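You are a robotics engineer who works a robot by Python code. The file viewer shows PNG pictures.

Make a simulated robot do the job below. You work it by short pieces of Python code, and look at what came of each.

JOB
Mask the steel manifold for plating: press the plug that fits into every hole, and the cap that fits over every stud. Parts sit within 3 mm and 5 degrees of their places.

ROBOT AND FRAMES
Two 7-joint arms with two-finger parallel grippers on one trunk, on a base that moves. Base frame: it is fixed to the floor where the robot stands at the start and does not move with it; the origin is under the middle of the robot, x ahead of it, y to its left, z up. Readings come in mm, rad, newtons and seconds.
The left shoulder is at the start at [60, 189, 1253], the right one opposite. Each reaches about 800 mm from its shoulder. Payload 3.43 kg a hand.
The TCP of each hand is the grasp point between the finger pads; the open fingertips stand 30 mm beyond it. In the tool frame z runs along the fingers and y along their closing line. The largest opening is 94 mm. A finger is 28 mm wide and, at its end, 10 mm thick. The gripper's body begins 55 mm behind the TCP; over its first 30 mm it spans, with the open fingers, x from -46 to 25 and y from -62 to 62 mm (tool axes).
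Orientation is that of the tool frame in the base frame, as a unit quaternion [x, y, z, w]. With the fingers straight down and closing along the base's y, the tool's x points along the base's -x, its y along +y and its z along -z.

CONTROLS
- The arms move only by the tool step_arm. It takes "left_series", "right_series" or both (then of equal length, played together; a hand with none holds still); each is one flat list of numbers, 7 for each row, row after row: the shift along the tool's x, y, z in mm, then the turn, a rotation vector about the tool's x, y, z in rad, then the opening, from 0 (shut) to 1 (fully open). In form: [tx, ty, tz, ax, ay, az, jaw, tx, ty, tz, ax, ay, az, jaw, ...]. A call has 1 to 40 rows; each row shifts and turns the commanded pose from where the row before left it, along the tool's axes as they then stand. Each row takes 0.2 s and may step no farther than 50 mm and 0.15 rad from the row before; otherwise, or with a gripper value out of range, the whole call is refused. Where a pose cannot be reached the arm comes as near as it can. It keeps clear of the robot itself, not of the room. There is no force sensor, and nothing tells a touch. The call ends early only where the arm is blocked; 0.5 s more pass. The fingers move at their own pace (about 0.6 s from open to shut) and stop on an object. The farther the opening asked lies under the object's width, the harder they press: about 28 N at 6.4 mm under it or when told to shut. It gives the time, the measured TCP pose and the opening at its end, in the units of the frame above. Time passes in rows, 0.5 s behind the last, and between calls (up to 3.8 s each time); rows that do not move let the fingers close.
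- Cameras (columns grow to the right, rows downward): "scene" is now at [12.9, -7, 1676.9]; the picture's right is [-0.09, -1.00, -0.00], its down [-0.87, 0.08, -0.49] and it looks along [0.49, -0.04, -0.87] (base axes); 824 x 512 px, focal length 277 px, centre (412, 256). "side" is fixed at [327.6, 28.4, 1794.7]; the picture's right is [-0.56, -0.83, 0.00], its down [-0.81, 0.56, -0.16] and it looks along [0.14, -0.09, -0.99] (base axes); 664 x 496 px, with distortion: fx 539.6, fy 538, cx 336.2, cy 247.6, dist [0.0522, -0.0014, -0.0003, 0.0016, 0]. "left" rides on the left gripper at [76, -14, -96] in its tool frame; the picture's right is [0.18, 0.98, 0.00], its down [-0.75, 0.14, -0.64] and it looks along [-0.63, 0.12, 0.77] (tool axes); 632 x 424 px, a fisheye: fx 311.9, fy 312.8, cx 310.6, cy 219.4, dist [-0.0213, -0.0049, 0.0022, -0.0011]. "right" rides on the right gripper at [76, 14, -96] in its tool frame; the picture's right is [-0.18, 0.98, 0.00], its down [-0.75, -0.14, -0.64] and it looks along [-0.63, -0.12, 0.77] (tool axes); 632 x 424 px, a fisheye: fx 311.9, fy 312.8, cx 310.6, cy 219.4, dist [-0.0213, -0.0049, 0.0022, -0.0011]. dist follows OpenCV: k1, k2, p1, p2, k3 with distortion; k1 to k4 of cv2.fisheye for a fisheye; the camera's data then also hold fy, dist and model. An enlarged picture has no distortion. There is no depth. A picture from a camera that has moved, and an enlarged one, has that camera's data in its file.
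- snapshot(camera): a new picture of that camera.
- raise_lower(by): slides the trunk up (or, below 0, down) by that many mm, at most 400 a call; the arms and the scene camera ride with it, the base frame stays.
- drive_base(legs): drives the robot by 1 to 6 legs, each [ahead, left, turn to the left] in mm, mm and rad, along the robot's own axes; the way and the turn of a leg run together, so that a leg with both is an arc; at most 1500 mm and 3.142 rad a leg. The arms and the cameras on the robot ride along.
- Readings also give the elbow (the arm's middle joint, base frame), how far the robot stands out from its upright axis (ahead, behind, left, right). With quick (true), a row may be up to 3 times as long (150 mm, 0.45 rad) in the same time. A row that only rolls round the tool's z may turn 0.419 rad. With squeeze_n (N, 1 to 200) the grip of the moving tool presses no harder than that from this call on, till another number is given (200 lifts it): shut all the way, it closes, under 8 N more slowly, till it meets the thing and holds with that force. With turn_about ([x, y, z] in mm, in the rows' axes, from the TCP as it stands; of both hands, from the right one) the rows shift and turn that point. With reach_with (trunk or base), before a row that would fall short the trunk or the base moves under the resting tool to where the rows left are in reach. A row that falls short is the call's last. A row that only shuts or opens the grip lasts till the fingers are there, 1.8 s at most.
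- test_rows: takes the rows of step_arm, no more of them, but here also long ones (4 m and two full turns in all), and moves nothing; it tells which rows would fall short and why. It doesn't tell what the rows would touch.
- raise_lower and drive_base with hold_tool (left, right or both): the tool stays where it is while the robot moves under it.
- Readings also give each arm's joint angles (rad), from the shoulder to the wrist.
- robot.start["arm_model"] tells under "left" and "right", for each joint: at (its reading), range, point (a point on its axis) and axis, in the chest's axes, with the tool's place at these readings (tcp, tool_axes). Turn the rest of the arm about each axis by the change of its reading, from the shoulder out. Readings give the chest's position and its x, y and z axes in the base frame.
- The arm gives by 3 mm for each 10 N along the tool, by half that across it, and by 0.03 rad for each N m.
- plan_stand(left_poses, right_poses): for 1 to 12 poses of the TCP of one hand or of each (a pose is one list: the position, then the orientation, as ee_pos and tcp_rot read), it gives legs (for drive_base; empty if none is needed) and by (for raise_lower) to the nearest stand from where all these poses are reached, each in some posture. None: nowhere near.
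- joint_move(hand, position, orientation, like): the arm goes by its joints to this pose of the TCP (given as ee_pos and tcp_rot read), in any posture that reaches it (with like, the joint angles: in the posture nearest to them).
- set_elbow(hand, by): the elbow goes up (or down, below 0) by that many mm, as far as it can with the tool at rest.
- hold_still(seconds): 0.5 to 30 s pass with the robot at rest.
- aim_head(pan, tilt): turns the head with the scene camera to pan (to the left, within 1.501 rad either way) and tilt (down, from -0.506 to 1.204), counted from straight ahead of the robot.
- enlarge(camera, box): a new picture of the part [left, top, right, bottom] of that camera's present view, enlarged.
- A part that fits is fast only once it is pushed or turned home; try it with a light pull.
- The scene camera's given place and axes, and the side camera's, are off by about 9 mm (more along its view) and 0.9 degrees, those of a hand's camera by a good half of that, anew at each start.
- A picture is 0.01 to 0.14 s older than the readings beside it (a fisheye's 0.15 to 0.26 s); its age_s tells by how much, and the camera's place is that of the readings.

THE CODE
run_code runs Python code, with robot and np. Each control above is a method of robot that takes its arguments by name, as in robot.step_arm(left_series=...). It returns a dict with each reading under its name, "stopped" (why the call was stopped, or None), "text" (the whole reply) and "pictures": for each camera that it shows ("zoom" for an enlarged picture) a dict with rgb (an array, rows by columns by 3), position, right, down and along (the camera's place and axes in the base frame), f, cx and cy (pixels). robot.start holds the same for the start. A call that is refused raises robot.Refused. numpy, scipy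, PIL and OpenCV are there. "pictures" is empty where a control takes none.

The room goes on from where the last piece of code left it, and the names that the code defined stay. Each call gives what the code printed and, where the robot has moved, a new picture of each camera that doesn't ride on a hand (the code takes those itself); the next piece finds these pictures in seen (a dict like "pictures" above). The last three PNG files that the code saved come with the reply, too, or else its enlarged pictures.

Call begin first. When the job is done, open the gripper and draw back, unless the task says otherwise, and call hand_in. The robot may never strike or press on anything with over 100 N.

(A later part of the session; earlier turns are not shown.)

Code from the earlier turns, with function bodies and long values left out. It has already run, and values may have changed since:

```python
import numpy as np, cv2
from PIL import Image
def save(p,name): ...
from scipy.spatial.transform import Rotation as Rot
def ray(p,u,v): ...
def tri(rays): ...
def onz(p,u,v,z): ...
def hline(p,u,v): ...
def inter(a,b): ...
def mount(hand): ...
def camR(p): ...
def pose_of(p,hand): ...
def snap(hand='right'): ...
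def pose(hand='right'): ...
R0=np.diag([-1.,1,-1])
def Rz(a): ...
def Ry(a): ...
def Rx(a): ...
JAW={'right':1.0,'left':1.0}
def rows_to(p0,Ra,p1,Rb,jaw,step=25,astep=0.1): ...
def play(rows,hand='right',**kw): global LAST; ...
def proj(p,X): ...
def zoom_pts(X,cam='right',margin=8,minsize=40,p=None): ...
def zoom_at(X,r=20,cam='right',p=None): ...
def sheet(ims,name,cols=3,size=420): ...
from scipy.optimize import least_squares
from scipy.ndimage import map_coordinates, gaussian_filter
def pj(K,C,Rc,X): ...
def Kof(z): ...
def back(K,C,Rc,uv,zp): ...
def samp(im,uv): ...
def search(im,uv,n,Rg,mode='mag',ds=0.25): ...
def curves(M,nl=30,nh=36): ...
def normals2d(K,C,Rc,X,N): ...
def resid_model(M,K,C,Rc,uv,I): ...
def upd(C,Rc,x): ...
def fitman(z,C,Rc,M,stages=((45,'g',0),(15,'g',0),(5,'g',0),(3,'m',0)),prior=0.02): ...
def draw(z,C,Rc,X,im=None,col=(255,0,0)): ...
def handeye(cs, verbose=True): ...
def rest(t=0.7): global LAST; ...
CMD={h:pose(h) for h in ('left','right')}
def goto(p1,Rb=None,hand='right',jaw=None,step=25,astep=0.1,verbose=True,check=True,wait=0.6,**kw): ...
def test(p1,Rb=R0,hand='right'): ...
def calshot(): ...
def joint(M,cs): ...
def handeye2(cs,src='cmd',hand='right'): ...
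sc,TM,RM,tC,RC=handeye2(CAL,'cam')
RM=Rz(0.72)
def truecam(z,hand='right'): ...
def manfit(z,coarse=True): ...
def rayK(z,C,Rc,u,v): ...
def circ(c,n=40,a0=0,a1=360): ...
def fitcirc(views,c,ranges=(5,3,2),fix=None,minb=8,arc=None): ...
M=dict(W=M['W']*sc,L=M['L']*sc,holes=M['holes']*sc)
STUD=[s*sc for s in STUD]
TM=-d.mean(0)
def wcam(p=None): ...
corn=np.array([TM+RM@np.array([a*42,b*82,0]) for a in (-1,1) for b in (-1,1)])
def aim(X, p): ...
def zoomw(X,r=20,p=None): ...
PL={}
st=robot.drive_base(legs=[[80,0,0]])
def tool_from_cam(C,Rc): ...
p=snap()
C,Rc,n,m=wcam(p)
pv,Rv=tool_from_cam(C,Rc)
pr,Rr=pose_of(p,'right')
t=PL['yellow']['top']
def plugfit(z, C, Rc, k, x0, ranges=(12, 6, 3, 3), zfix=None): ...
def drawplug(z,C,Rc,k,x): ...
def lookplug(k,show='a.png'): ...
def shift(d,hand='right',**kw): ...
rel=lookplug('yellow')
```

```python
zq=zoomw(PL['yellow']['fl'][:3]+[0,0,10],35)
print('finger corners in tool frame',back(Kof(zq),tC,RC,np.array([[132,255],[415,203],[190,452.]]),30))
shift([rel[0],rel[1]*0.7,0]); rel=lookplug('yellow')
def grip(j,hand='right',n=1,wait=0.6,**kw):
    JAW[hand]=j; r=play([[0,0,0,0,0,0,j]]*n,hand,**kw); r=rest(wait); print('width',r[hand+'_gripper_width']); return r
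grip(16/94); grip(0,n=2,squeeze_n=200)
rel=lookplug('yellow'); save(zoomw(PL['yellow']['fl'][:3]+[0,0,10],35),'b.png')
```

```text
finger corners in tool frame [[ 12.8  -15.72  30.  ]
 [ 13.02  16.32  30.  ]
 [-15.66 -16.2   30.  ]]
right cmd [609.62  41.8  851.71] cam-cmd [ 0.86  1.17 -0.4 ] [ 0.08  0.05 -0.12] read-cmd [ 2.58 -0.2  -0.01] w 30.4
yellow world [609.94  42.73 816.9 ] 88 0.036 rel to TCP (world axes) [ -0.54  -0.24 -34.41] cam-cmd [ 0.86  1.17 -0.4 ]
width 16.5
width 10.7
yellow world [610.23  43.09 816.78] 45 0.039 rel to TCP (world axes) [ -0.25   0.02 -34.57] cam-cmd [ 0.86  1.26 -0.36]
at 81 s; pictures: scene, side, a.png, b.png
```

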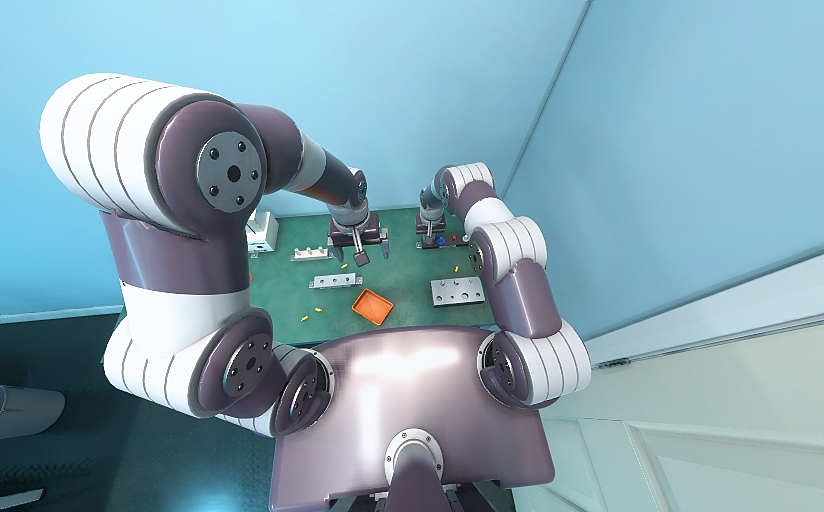

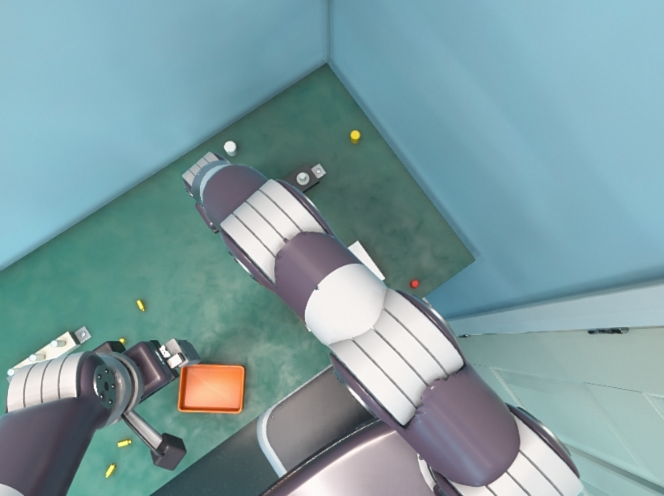

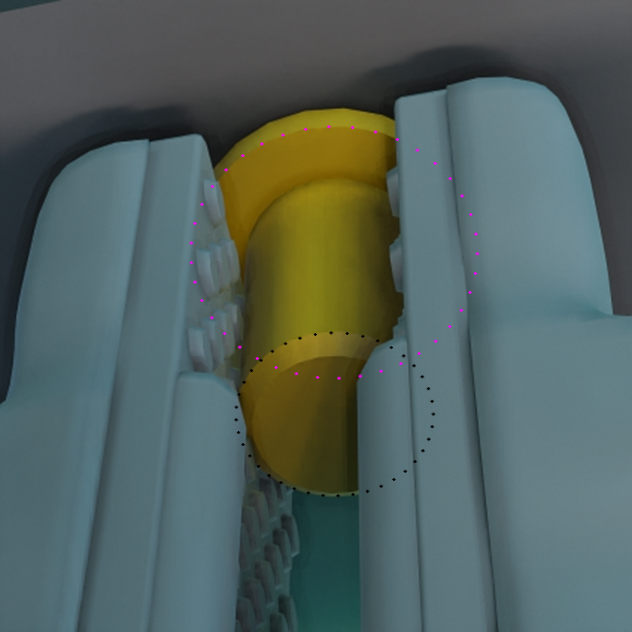

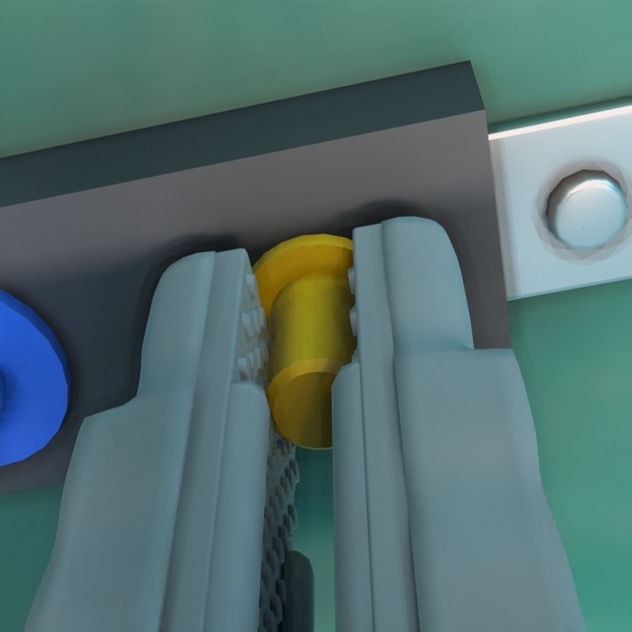

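```python
shift([0,0,20],step=4); shift([0,0,45],step=15)
def inhand(k,x0,show='a.png'):
    p=snap(); pt,Rt=pose_of(p,'right'); C,Rc=truecam(p)
    z=zoomw(pt+np.array(x0)+[0,0,6],20,p)
    x,n,m=plugfit(z,C-pt,Rc,k,x0,ranges=(6,4,3,3),zfix=x0[2])
    print(k,'in hand',x,n,m)
    if show: Image.fromarray(drawplug(z,C-pt,Rc,k,x)).save(show)
    return x
held=inhand('yellow',rel)
def obs_pose(tcp,target,tilt):
    d=np.array(target[:2],float)-np.array(tcp[:2],float); yaw=np.degrees(np.arctan2(d[1],d[0]))
    return np.array(tcp,float),Rz(yaw)@Ry(-tilt)@R0
for tcp in [(450,190,885),(420,190,885),(500,170,885),(380,190,890)]:
  for tilt in (30,40):
    pL,RL=obs_pose(tcp,(400,-30),tilt); print(tcp,tilt,test(pL,RL,'left'))
```

```text
right cmd [609.62  41.8  871.71] cam-cmd [-0.07  0.89 -0.01] [ 0.13  0.12 -0.17] read-cmd [ 1.88  1.4  -0.01] w 10.7
right cmd [609.62  41.8  916.71] cam-cmd [ 1.61  0.31 -1.09] [ 0.03  0.2  -0.11] read-cmd [1.68 0.4  0.29] w 10.7
yellow in hand [ -0.27   0.03 -34.55] 53 0.022
(450, 190, 885) 30 every row is in reach
(450, 190, 885) 40 every row is in reach
(420, 190, 885) 30 every row is in reach
(420, 190, 885) 40 every row is in reach
(500, 170, 885) 30 every row is in reach
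(500, 170, 885) 40 every row is in reach
(380, 190, 890) 30 every row is in reach
(380, 190, 890) 40 left hand would fall short: row 12 (row 12: joint 3, 7 at its end (1 is at the shoulder); short by 6.0 mm and 0.035 rad; another posture of the arm reaches the last pose; with reach_with the robot looks for a place from which the rows are in reach)
at 85 s; pictures: scene, side, a.png
```

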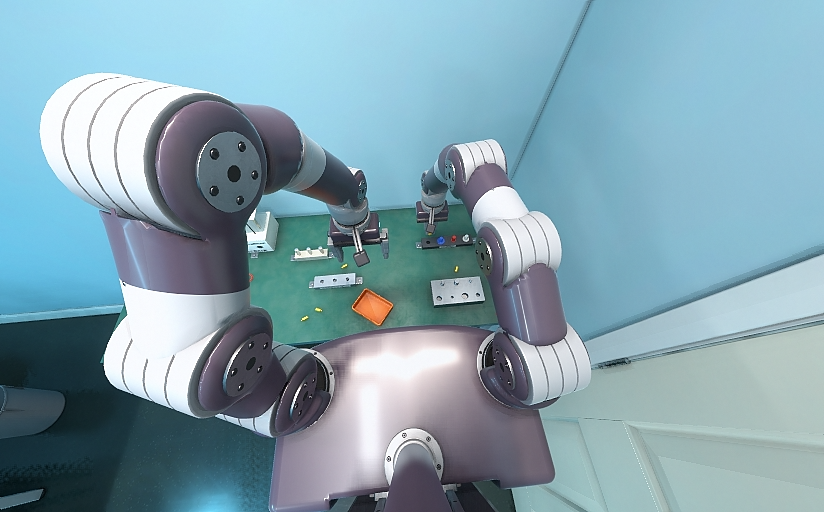

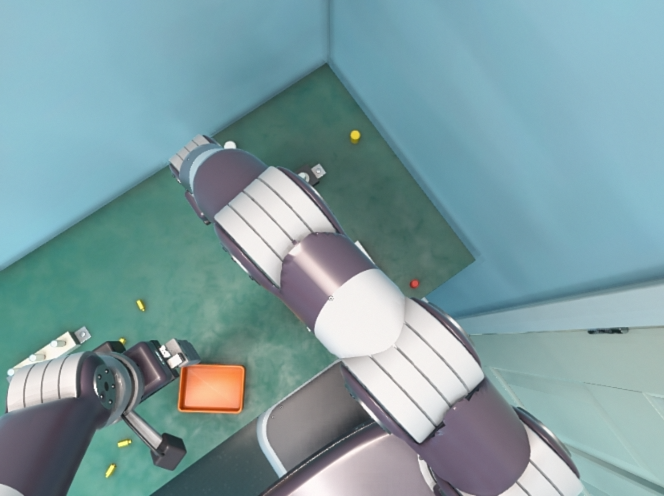

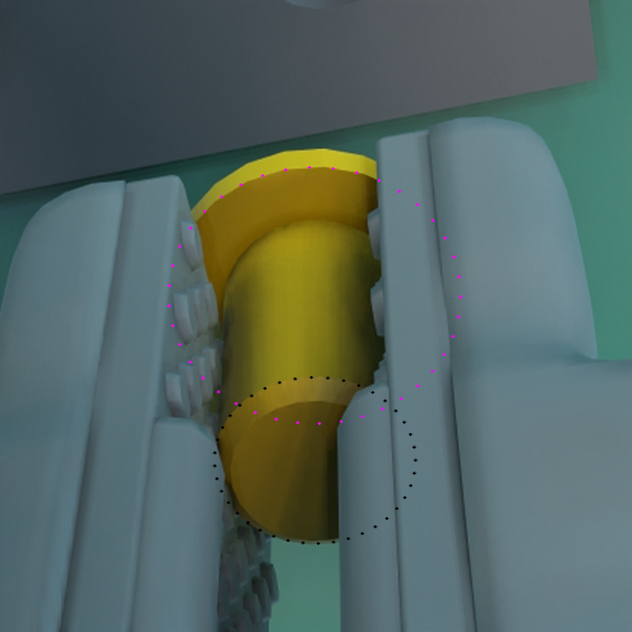

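```python
pL,RL=obs_pose((455,185,880),(400,-30),35)
goto(pL+[0,0,90],RL,'left'); goto(pL,RL,'left')
def holeW(i): return TM+RM@np.r_[M['holes'][i][:2],0]
h=holeW(0); print(h)
goto((h[0],h[1],925),R0)
goto((h[0],h[1],900),R0)
pl=snap('left'); save(pl,'a.png')
zl=zoom_at(h+[0,0,20],40,'left'); save(zl,'b.png')
save(snap(),'c.png')
```

```text
left cmd [455. 185. 970.] cam-cmd [ 0.54  1.11 -1.03] [-0.01  0.01  0.03] read-cmd [ 0.   0.9 -0.1] w 94.0
left cmd [455. 185. 880.] cam-cmd [-0.23  0.55 -0.33] [ 0.04 -0.03 -0.01] read-cmd [0.3 0.2 1.7] w 94.0
[390.71 -93.1  830.68]
right cmd [390.71 -93.1  925.  ] cam-cmd [-0.28 -0.59  1.11] [-0.05  0.15 -0.08] read-cmd [ 1.69 -0.2   2.2 ] w 10.7
right cmd [390.71 -93.1  900.  ] cam-cmd [ 0.24 -0.68  1.98] [ 0.    0.24 -0.22] read-cmd [ 1.69 -1.    1.9 ] w 10.7
at 97 s; pictures: scene, side, a.png, b.png, c.png
```

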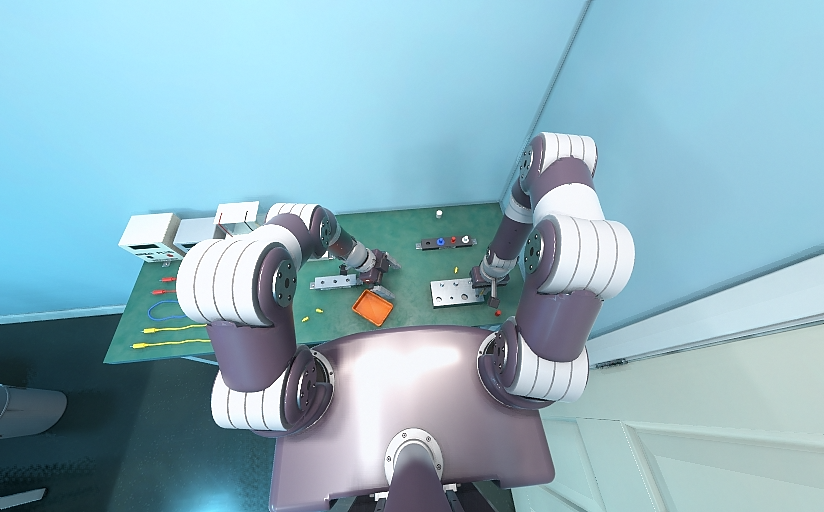

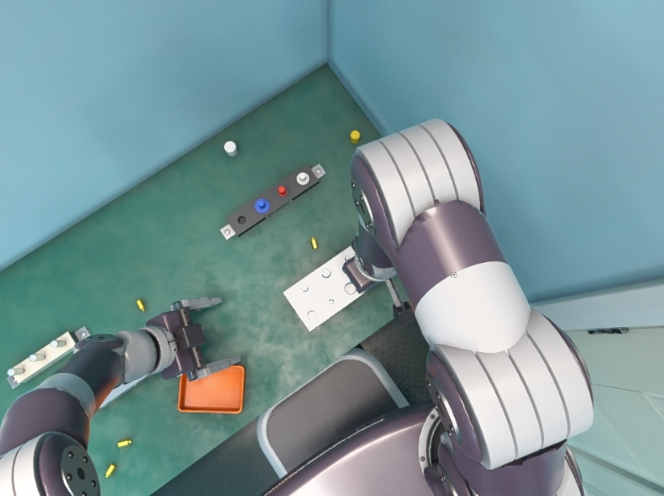

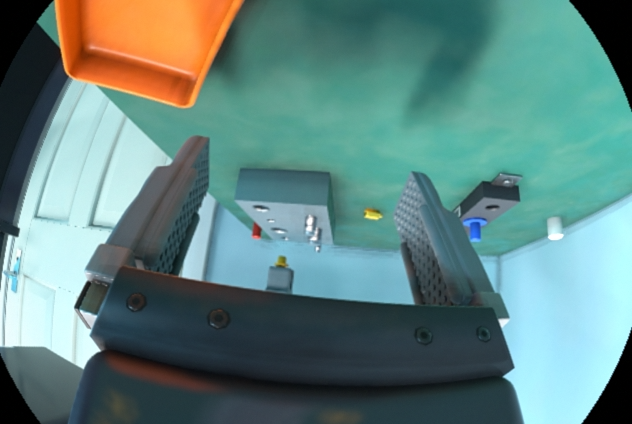

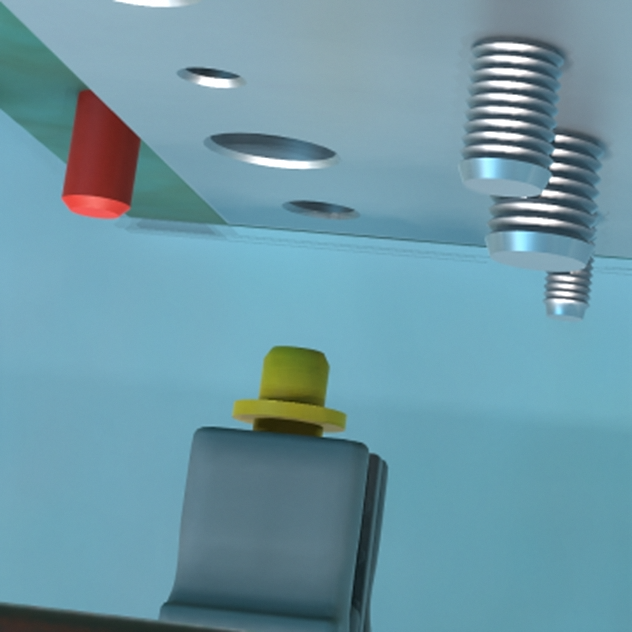

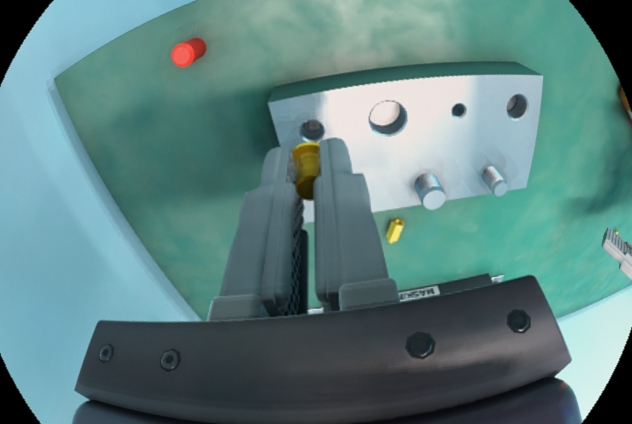

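```python
def toolpose(show=None):
    p=snap(); zm=zoom_pts(aim(corn,p),margin=10,p=p); C,Rc,e,Ii,r=manfit(zm)
    if show: Image.fromarray(draw(zm,C,Rc,curves(M)[0])).save(show)
    pt,Rt=tool_from_cam(TM+RM@C,RM@Rc); pr,Rr=pose_of(p,'right')
    print('tool',pt,'tilt',np.degrees(Rot.from_matrix(Rt@CMD['right'][1].T).as_rotvec()),'vis-cmd',pt-CMD['right'][0],'vis-read',pt-pr,'inl',int((abs(r)<0.1).sum()))
    return pt,Rt
pt,Rt=toolpose('c.png')
pl=snap('left'); zL=zoom_pts(np.r_[corn,corn+[0,0,20]],'left',8,p=pl)
pts3=np.array([np.r_[M['holes'][i][:2],0] for i in range(3)]+[STUD[0][:3],STUD[1][:3]]); uv=np.array([(321,210),(272,150),(211,77),(566,316),(538,262)],float)
C0=RM.T@(zl['position']-TM);Rc0=RM.T@camR(zl)
def f(x):
    c,r=upd(C0,Rc0,x); return np.r_[(pj(Kof(zl),c,r,pts3)-uv).ravel()/2,x[:3]/8,x[3:]/0.008]
s=least_squares(f,np.zeros(6)); print(s.x,s.fun[:10]); CL,RcL=upd(C0,Rc0,s.x)
def fitpix(z,C,Rc,ranges=(6,4,3),prior=1.0):
    K=Kof(z); g=gaussian_filter(z['rgb'].astype(float),(0.7,0.7,0)); X,N,I=curves(M); C0,Rc0=C.copy(),Rc.copy()
    for Rg in ranges:
        uv,n=normals2d(K,C,Rc,X,N); e,b,ok=search(g,uv,n,Rg); ok&=b>8
        def f(x):
            c,r=upd(C,Rc,x); return np.r_[((pj(K,c,r,X[ok])-e[ok])*n[ok]).sum(1),prior*0.1*(c-C0)/2,prior*0.1*Rot.from_matrix(r@Rc0.T).as_rotvec()/0.005]
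        s=least_squares(f,np.zeros(6),loss='soft_l1',f_scale=0.5,x_scale=[1,1,1,.005,.005,.005]);s=least_squares(f,s.x,loss='cauchy',f_scale=0.3,x_scale=[1,1,1,.005,.005,.005]); C,Rc=upd(C,Rc,s.x)
    return C,Rc,int((abs(s.fun)<0.4).sum())
CL,RcL,n=fitpix(zL,CL,RcL); print(CL-C0,n)
Image.fromarray(draw(zL,CL,RcL,np.r_[curves(M)[0],*[circ(s_)[0] for s_ in STUD]])[::-1,::-1]).save('a.png')
def sideview(target,circles=(),name='b.png',r=22,dz=10):
    # target in the manifold frame; circles in the manifold frame
    global CL,RcL
    pl=snap('left'); zL=zoom_pts(np.r_[corn,corn+[0,0,20]],'left',8,p=pl); CL,RcL,n=fitpix(zL,CL,RcL,(4,3,2))
    X=(np.array(target)+[0,0,dz]-CL)@RcL@camR(pl).T+pl['position']
    z=zoom_at(X,r,'left',pl); im=z['rgb'].copy()
    for c in circles: draw(z,CL,RcL,circ(np.array(c,float),24)[0],im,(255,0,255))
    if name: Image.fromarray(im[::-1,::-1]).save(name)
    return z
def tom(X): return RM.T@(X-TM)
heldT=CMD['right'][1].T@held
fl=tom(pt+Rt@heldT); print('flange top in manifold frame',fl,'hole',M['holes'][0])
zs=sideview(np.r_[M['holes'][0][:2],0],[np.r_[fl,9.68],np.r_[fl-[0,0,2.5],9.68],np.r_[fl-[0,0,10.5],5.8]],dz=22,r=28)
```

```text
tool [390.56 -94.04 901.46] tilt [ 0.03  0.13 -0.09] vis-cmd [-0.15 -0.94  1.46] vis-read [-0.39 -0.26 -0.52] inl 213
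[ 0.55 -0.29 -2.52 -0.    0.    0.  ] [ 0.24 -0.39  0.06  0.23 -0.18  0.17 -0.21  0.67  0.12 -0.67]
[ 0.63  1.08 -1.4 ] 220
flange top in manifold frame [-21.52 -63.88  36.23] hole [-21.01 -63.     6.93]
at 97 s; pictures: c.png, a.png, b.png
```

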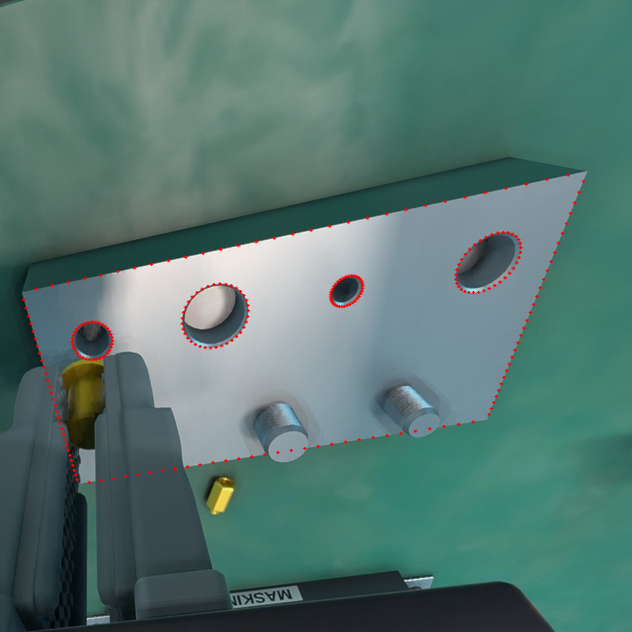

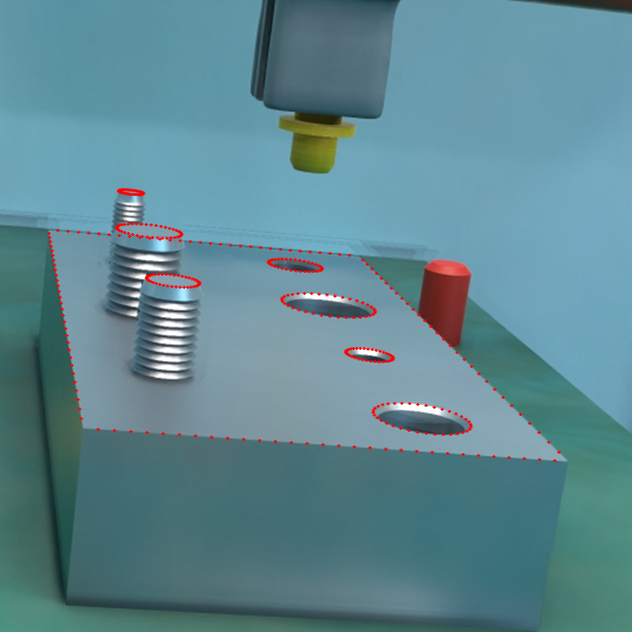

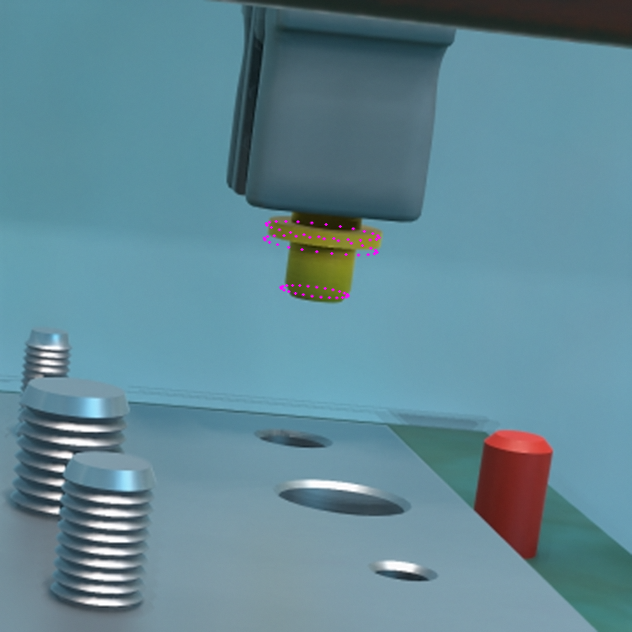

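```python
def side_edges(z,axis_xy,zs,rad,Rg=8):
    # lateral offset (mm, manifold frame vector) and radius of an upright cylinder's outline in the side picture
    K=Kof(z); g=gaussian_filter(z['rgb'].astype(float),(0.7,0.7,0))
    d=np.r_[axis_xy,0]-CL; d[2]=0; d/=np.linalg.norm(d); lat=np.cross(d,[0,0,1.]); out=[]
    for sg in (-1,1):
        X=np.array([np.r_[axis_xy,zz]+sg*rad*lat for zz in zs]); uv=pj(K,CL,RcL,X); dv=pj(K,CL,RcL,X+lat)-uv; s_=np.linalg.norm(dv,axis=1); n=dv/s_[:,None]
        e,b,ok=search(g,uv,n,Rg); out.append(sg*rad+((e-uv)*n).sum(1)/s_)
    mid=(out[0]+out[1])/2; return np.median(mid),np.median(out[1]-out[0])/2,lat
def plugstate(k,i,heldT,name='b.png',big=True):
    pt,Rt=toolpose(); fl=tom(pt+Rt@heldT); hx=M['holes'][i][:2]; fr=PL[k]['fl'][3]; sr=M['holes'][i][2]-1.15
    zs=sideview(np.r_[hx,0],[np.r_[fl,fr]],name=name,dz=max(4,fl[2]/2),r=16)
    o1,r1,lat=side_edges(zs,fl[:2],fl[2]-np.linspace(0.8,1.7,5),fr)
    msg='flange rel hole %s; side: flange off %.2f r %.2f'%(fl-np.r_[hx,0],o1,r1)
    o2=o1
    if fl[2]>11:
        o2,r2,lat=side_edges(zs,fl[:2],fl[2]-np.linspace(6,8.5,6),sr); msg+=' shank off %.2f r %.2f'%(o2,r2)
    print(msg,'lat',lat)
    tip=fl+np.r_[o2/lat[0],0,0]
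    return tip-np.r_[hx,0]
shift(RM@(np.r_[M['holes'][0][:2],15.5]-fl+[0.4,0,0]),step=8)
e=plugstate('yellow',0,heldT)
print(e)
```

```text
right cmd [391.6  -92.21 879.27] cam-cmd [-0.7  -0.16  1.56] [ 0.05  0.27 -0.19] read-cmd [ 1.1  -0.19  3.43] w 10.7
tool [391.25 -92.87 880.47] tilt [ 0.02  0.13 -0.09] vis-cmd [-0.35 -0.66  1.19] vis-read [ 0.35 -0.5  -0.37] inl 173
flange rel hole [ 0.2   0.27 15.23]; side: flange off 0.48 r 9.63 shank off 0.49 r 5.64 lat [-0.98  0.21  0.  ]
[-0.3   0.27 15.23]
at 99 s; pictures: scene, side, b.png
```

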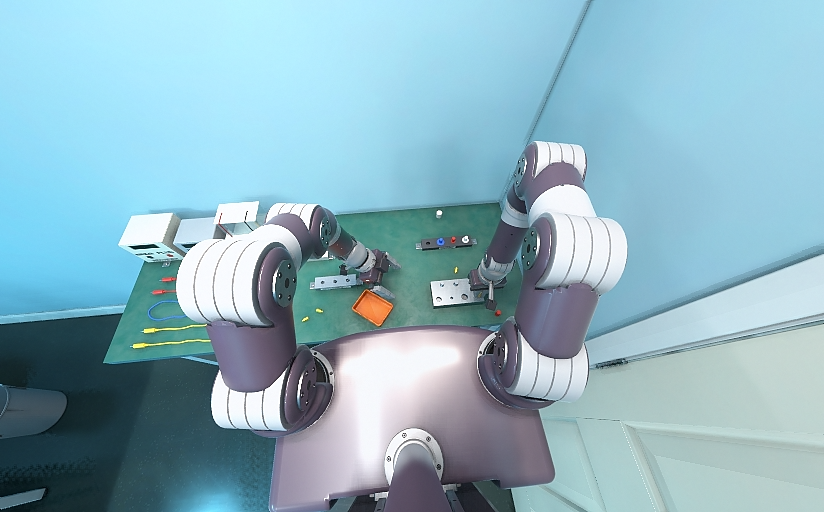

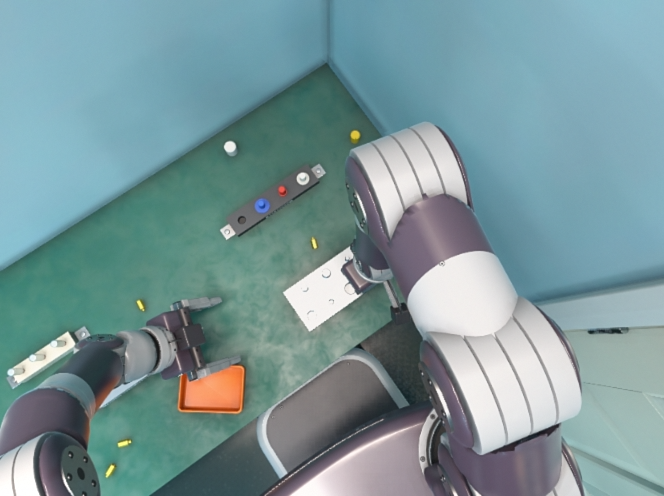

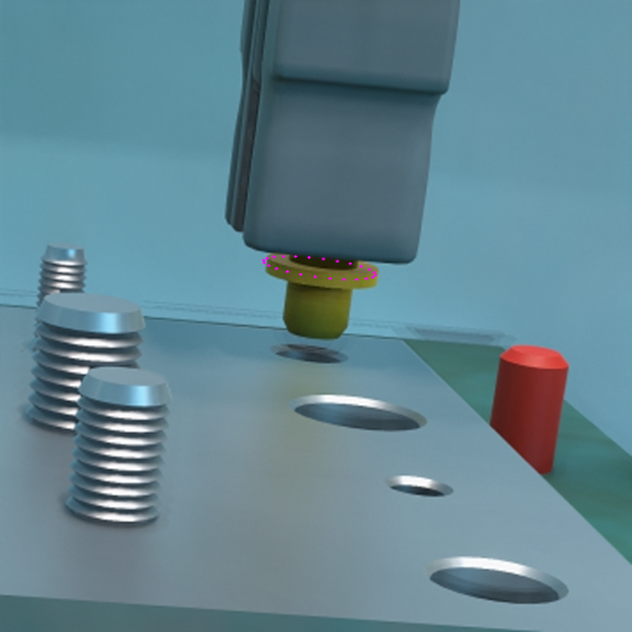

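```python
shift(RM@np.array([0.25,-0.2,-6]),step=2); e=plugstate('yellow',0,heldT,'a.png')
shift([0,0,-6.5],step=2); e=plugstate('yellow',0,heldT,'b.png')
held2=inhand('yellow',held,'c.png')
```

```text
right cmd [391.85 -92.41 873.27] cam-cmd [ 0.79 -1.    2.11] [ 0.04  0.61 -0.14] read-cmd [ 0.65 -0.69  3.23] w 10.7
tool [392.19 -93.2  874.9 ] tilt [ 0.06  0.53 -0.07] vis-cmd [ 0.33 -0.79  1.63] vis-read [-0.45  0.21 -0.49] inl 178
flange rel hole [ 0.89 -0.04  9.67]; side: flange off 0.62 r 9.63 lat [-0.98  0.21  0.  ]
right cmd [391.85 -92.41 866.77] cam-cmd [-0.38 -1.15  3.69] [ 0.01  0.48 -0.06] read-cmd [ 1.75 -1.79  5.03] w 10.7
tool [391.94 -93.16 871.16] tilt [ 0.02  0.35 -0.06] vis-cmd [ 0.08 -0.75  4.39] vis-read [0.47 0.39 0.7 ] inl 169
flange rel hole [ 0.75 -0.02  5.93]; side: flange off 0.67 r 9.62 lat [-0.98  0.21  0.  ]
yellow in hand [ -0.41   0.07 -34.43] 46 0.024
at 102 s; pictures: scene, side, a.png, b.png, c.png
```

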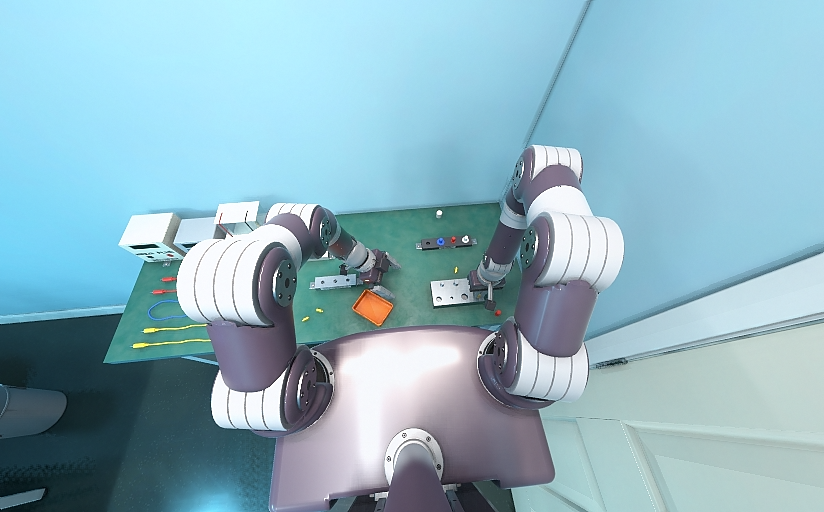

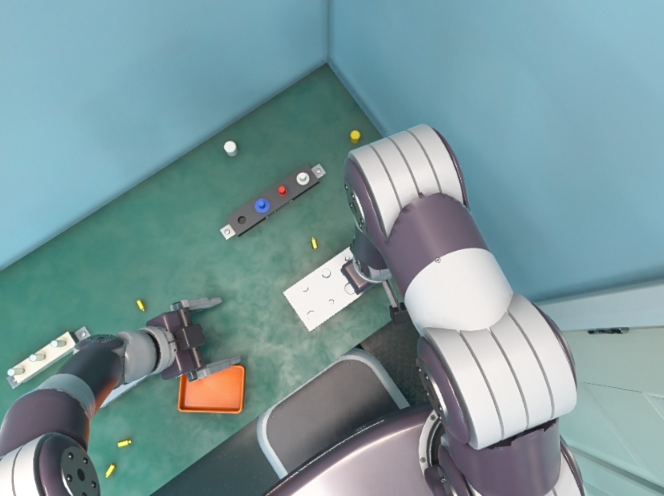

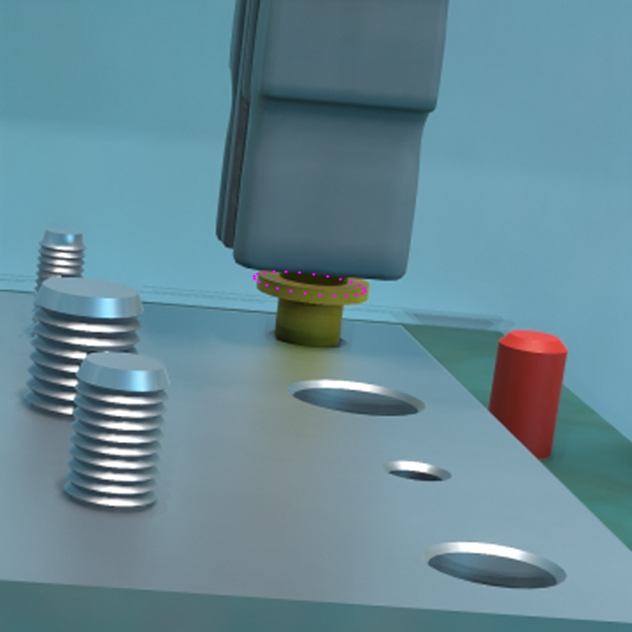

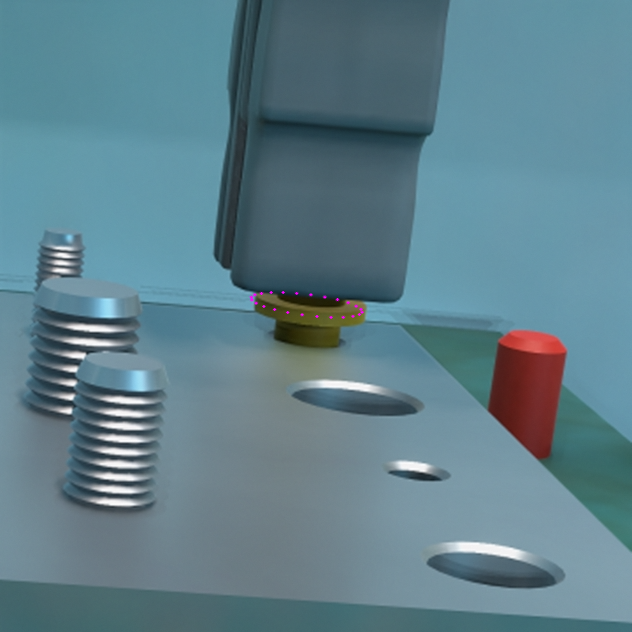

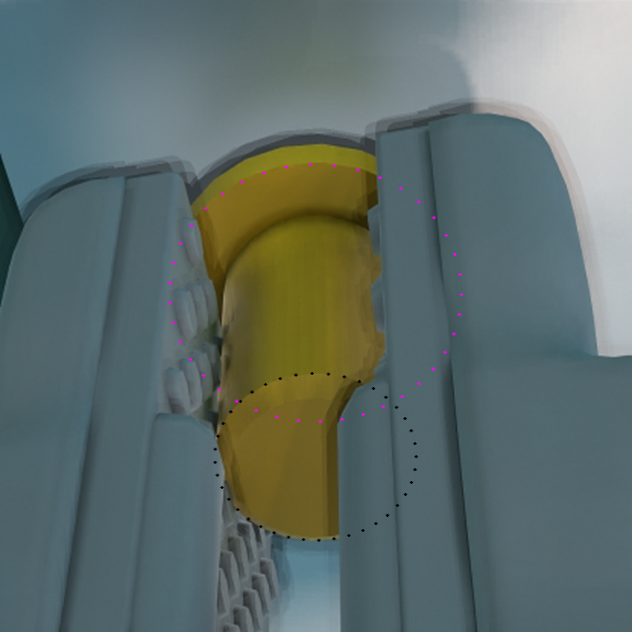

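```python
for i in range(3):
    shift([0,0,-3],step=1.5,verbose=False); e=plugstate('yellow',0,heldT,'abc'[i]+'.png')
    held2=inhand('yellow',held2,None)
    if e[2]+(held2[2]-held[2])<2.75: break
```

```text
tool [391.75 -93.18 866.88] tilt [-0.01  0.16 -0.06] vis-cmd [-0.11 -0.77  3.11] vis-read [-0.55 -0.02 -0.19] inl 173
flange rel hole [ 0.68 -0.06  1.65]; side: flange off 0.66 r 9.64 lat [-0.98  0.21  0.  ]
yellow in hand [ -0.37   0.1  -34.38] 40 0.013
at 103 s; pictures: scene, side, a.png
```

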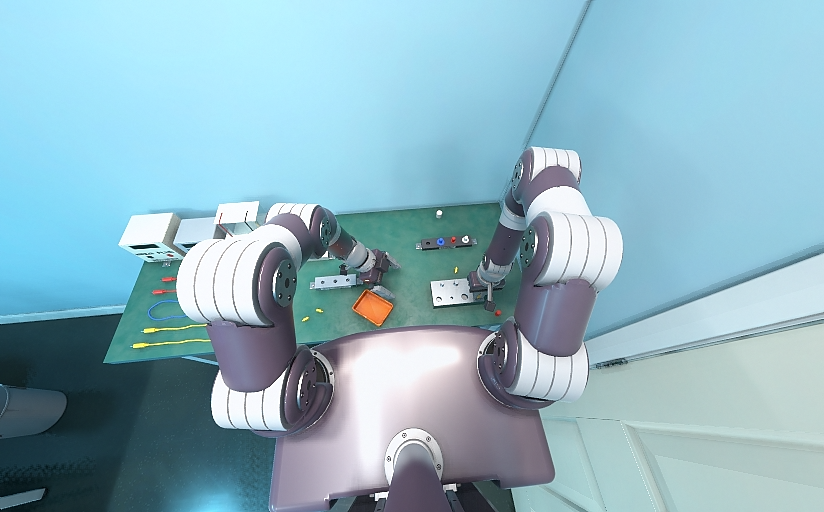

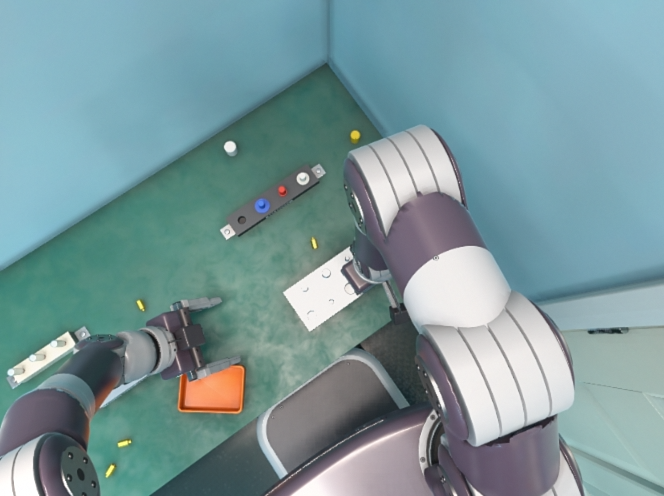

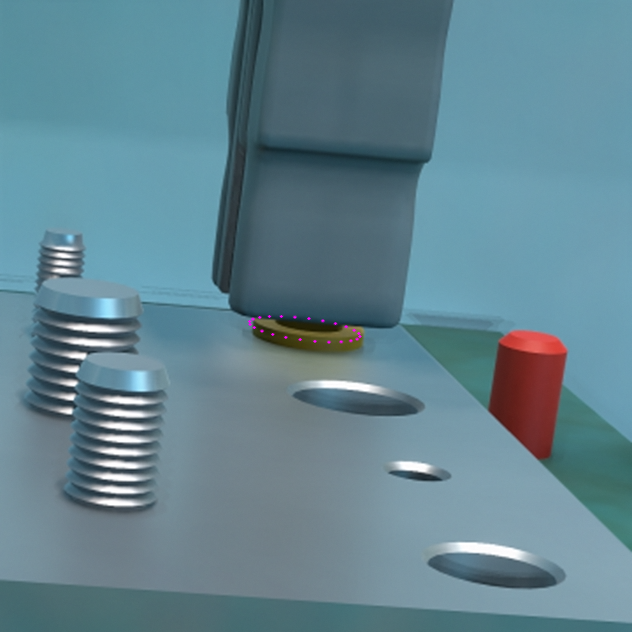

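```python
shift([0,0,-4],step=2,verbose=False); e=plugstate('yellow',0,heldT,'a.png'); held2=inhand('yellow',held2,None)
shift([0,0,6],step=2,verbose=False); e=plugstate('yellow',0,heldT,None)
shift([0,0,2],step=1,verbose=False); e=plugstate('yellow',0,heldT,'b.png'); held2=inhand('yellow',held2,None)
```

```text
tool [391.8  -93.16 866.72] tilt [-0.04  0.23 -0.09] vis-cmd [-0.05 -0.75  6.95] vis-read [-0.57  0.01 -0.27] inl 173
flange rel hole [ 0.69 -0.06  1.49]; side: flange off 0.72 r 9.62 lat [-0.98  0.21  0.  ]
yellow in hand [ -0.43   0.09 -34.31] 44 0.015
tool [391.85 -93.25 866.72] tilt [ 0.08  0.28 -0.08] vis-cmd [-0.   -0.84  0.95] vis-read [-0.54  0.04 -0.29] inl 174
flange rel hole [ 0.71 -0.08  1.49]; side: flange off 0.61 r 9.64 lat [-0.98  0.21  0.  ]
tool [391.85 -93.36 866.91] tilt [ 0.2   0.3  -0.13] vis-cmd [-0.   -0.95 -0.86] vis-read [-1.01 -0.95 -0.41] inl 168
flange rel hole [ 0.69 -0.11  1.68]; side: flange off 0.65 r 9.63 lat [-0.98  0.21  0.  ]
yellow in hand [ -0.51   0.11 -34.26] 43 0.016
at 107 s; pictures: scene, side, a.png, b.png
```

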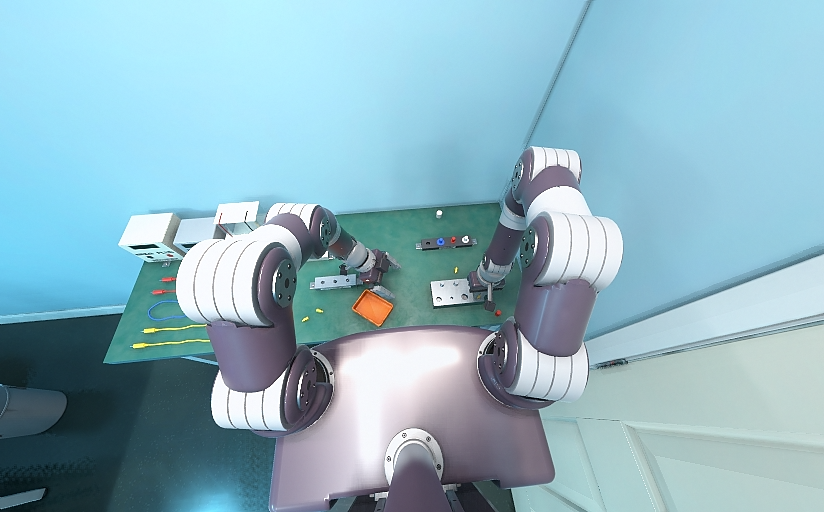

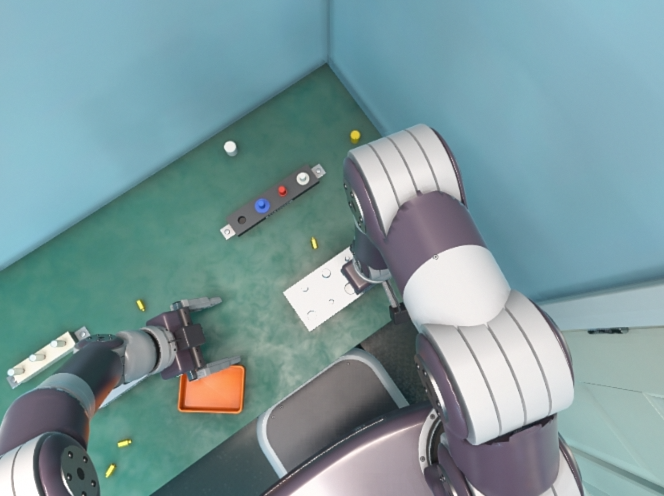

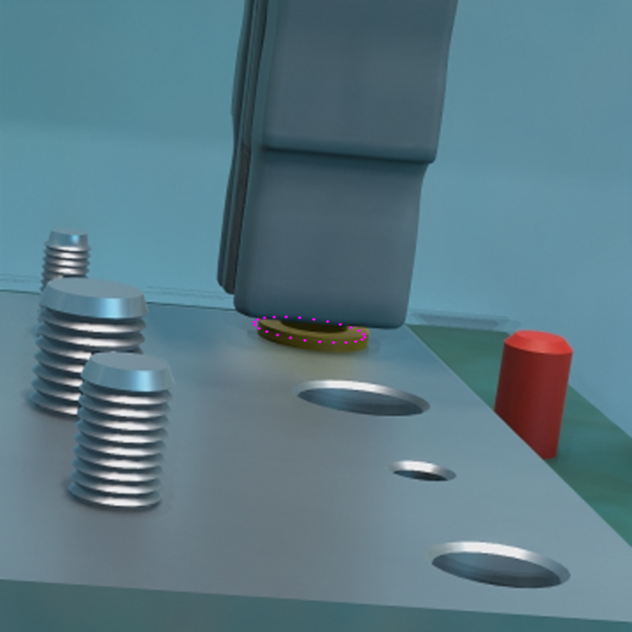

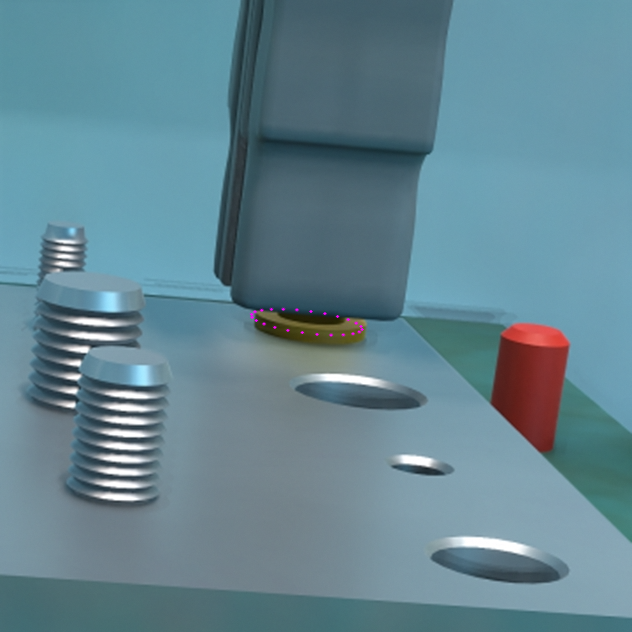

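```python
shift([0,0,-5],step=2.5,verbose=False); shift([0,0,2.5],step=2.5,verbose=False)
grip(24/94,n=2); shift([0,0,25],step=8,verbose=False); shift([0,0,30],step=15,verbose=False)
def seated(k,i,name='a.png'):
    p=snap(); zm=zoom_pts(aim(corn,p),margin=10,p=p); C,Rc,e,Ii,r=manfit(zm)
    g=np.r_[M['holes'][i][:2],2.4]; z=zoomw(TM+RM@g+[0,0,10],20,p)
    x,n,m=plugfit(z,C,Rc,k,g,ranges=(8,5,3,3)); print(k,'seat',x-np.r_[g[:2],0],n,m)
    sideview(g,[],name=name,dz=6,r=16)
    return x
seated('yellow',0)
def approach_plug(k):
    t=PL[k]['top']
    goto((t[0]-1,t[1],920),R0,jaw=28/94,verbose=False); goto((t[0]-1,t[1],880),R0,verbose=False,step=15); rel=lookplug(k,None)
    shift(rel-[0,0,-42],step=8,verbose=False); rel=lookplug(k,None)
    shift((rel-[0,0,-34])*[0.7,0.7,1],step=4,verbose=False); rel=lookplug(k,'b.png')
    return rel
rel=approach_plug('blue'); save(zoomw(PL['blue']['fl'][:3]+[0,0,10],35),'c.png')
```

```text
width 24.5
yellow seat [ 0.37 -0.02  2.12] 87 0.015
blue world [611.15  -4.41 816.29] 86 0.025 rel to TCP (world axes) [ -0.25   1.64 -62.96] cam-cmd [ 1.66 -1.84 -0.76]
blue world [610.04  -4.01 816.8 ] 86 0.026 rel to TCP (world axes) [  0.99  -0.7  -43.65] cam-cmd [-0.44 -0.74  1.4 ]
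blue world [610.86  -3.69 817.47] 86 0.03 rel to TCP (world axes) [ -0.29  -0.78 -33.59] cam-cmd [0.96 0.15 1.66]
at 122 s; pictures: scene, side, a.png, b.png, c.png
```

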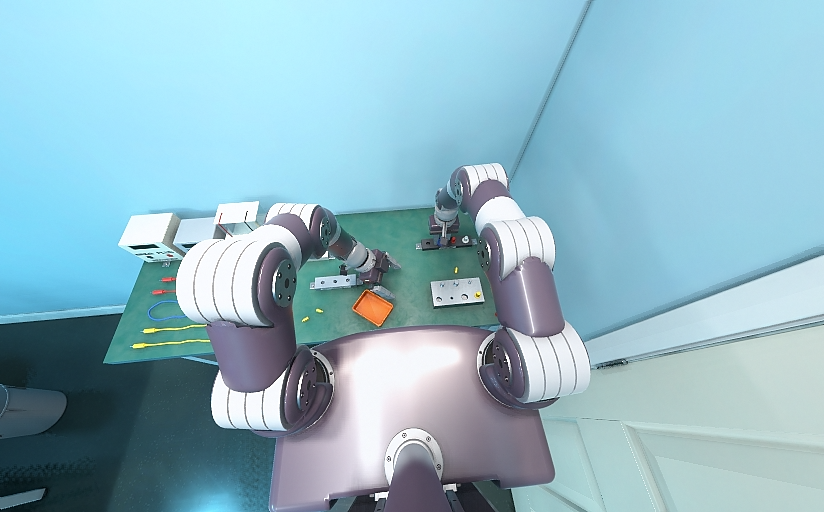

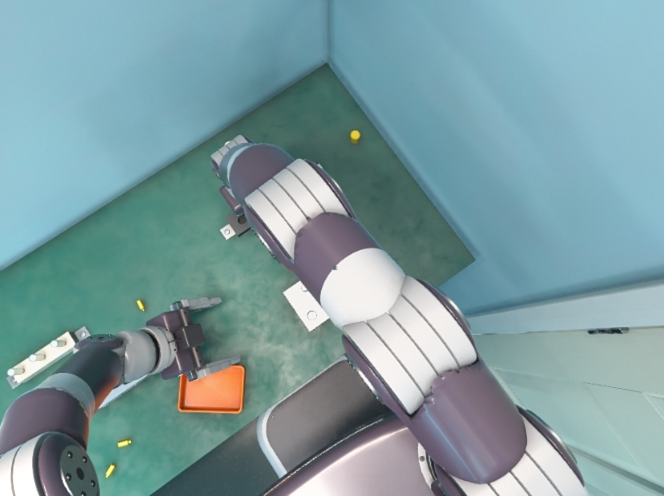

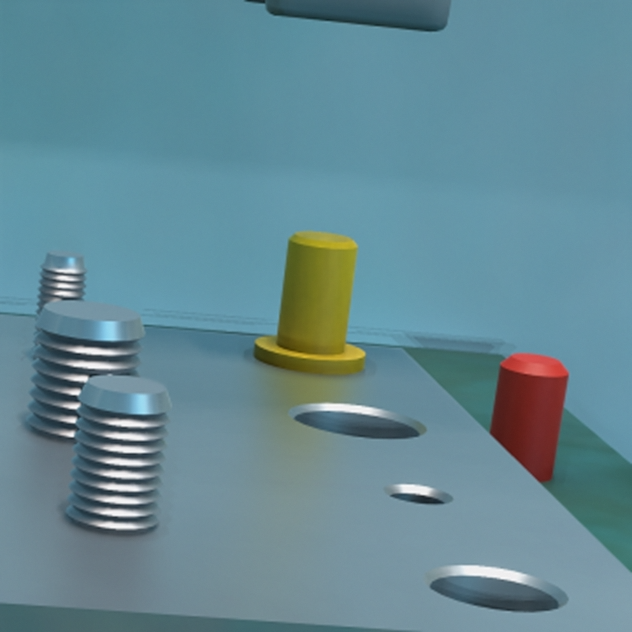

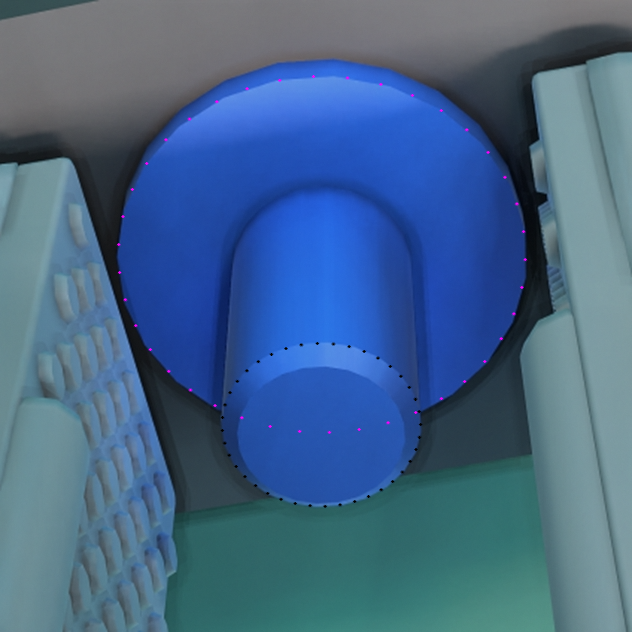

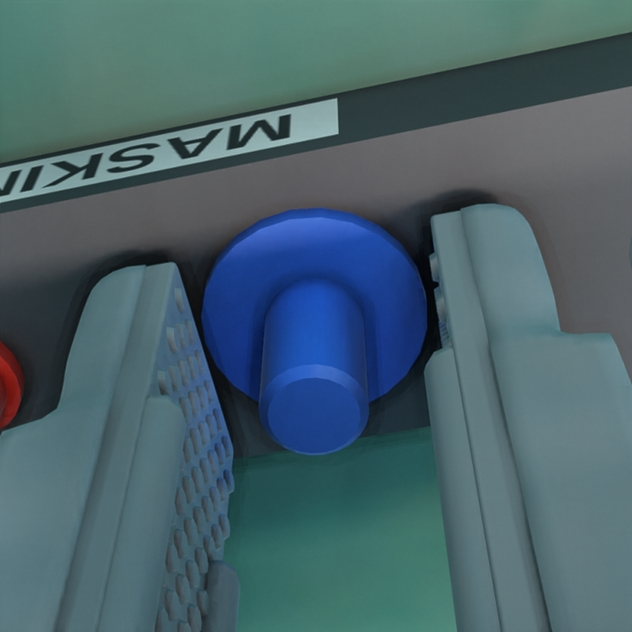

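```python
def take_plug(k,rel):
    if abs(rel[1])>0.35: shift([0,rel[1]*0.6,0],verbose=False); rel=lookplug(k,None)
    grip(16/94); r=grip(0,n=2)
    assert 9<r['right_gripper_width']<13
    shift([0,0,18],step=4,verbose=False); shift([0,0,55],step=15,verbose=False)
    held=inhand(k,rel*[1,0,1],'a.png'); return held
def over_hole(k,i,held):
    h=holeW(i); heldT=R0.T@held
    goto((h[0],h[1],925),R0,verbose=False); goto((h[0],h[1],893),R0,step=12,verbose=False)
    e=plugstate(k,i,heldT,None)
    shift(RM@(np.array([0,0,15.])-e),step=5,verbose=False); e=plugstate(k,i,heldT,'b.png')
    for j in range(3):
        if np.hypot(*e[:2])<0.4: break
        shift(RM@(-e*[0.7,0.7,0]),verbose=False); e=plugstate(k,i,heldT,'b.png')
    print('e',e); return e,heldT
held=take_plug('blue',rel); e,heldT=over_hole('blue',1,held)
```

```text
blue world [610.84  -3.69 817.46] 86 0.029 rel to TCP (world axes) [ -0.3   -0.77 -33.59] cam-cmd [0.96 0.61 1.66]
width 15.6
width 10.5
blue in hand [ -0.09   0.04 -33.58] 40 0.012
tool [390.88 -52.57 894.45] tilt [ 0.08  0.09 -0.1 ] vis-cmd [ 0.69 -1.44  1.45] vis-read [0.15 0.18 1.  ] inl 179
flange rel hole [ 0.54 -1.37 30.2 ]; side: flange off 0.43 r 13.65 shank off 0.38 r 9.68 lat [-0.97  0.23  0.  ]
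tool [391.01 -51.69 878.9 ] tilt [ 0.09  0.1  -0.1 ] vis-cmd [ 0.98 -1.93  1.1 ] vis-read [ 0.09 -0.3  -0.96] inl 167
flange rel hole [ 0.67 -0.49 14.65]; side: flange off 0.33 r 13.74 shank off 0.40 r 9.67 lat [-0.97  0.23  0.  ]
tool [391.01 -51.66 878.91] tilt [ 0.09  0.1  -0.1 ] vis-cmd [ 1.17 -2.24  1.11] vis-read [ 0.09 -0.28 -0.94] inl 165
flange rel hole [ 0.67 -0.46 14.65]; side: flange off 0.31 r 13.74 shank off 0.40 r 9.66 lat [-0.97  0.23  0.  ]
tool [391.02 -51.66 878.91] tilt [ 0.09  0.1  -0.1 ] vis-cmd [ 1.37 -2.56  1.11] vis-read [ 0.1  -0.28 -0.94] inl 166
flange rel hole [ 0.68 -0.46 14.66]; side: flange off 0.33 r 13.74 shank off 0.40 r 9.67 lat [-0.97  0.23  0.  ]
tool [391.05 -51.66 878.91] tilt [ 0.09  0.1  -0.1 ] vis-cmd [ 1.59 -2.87  1.11] vis-read [ 1.29 -1.01  0.12] inl 168
flange rel hole [ 0.71 -0.46 14.66]; side: flange off 0.35 r 13.72 shank off 0.43 r 9.66 lat [-0.97  0.23  0.  ]
e [ 0.27 -0.46 14.66]
at 138 s; pictures: scene, side, a.png, b.png
```

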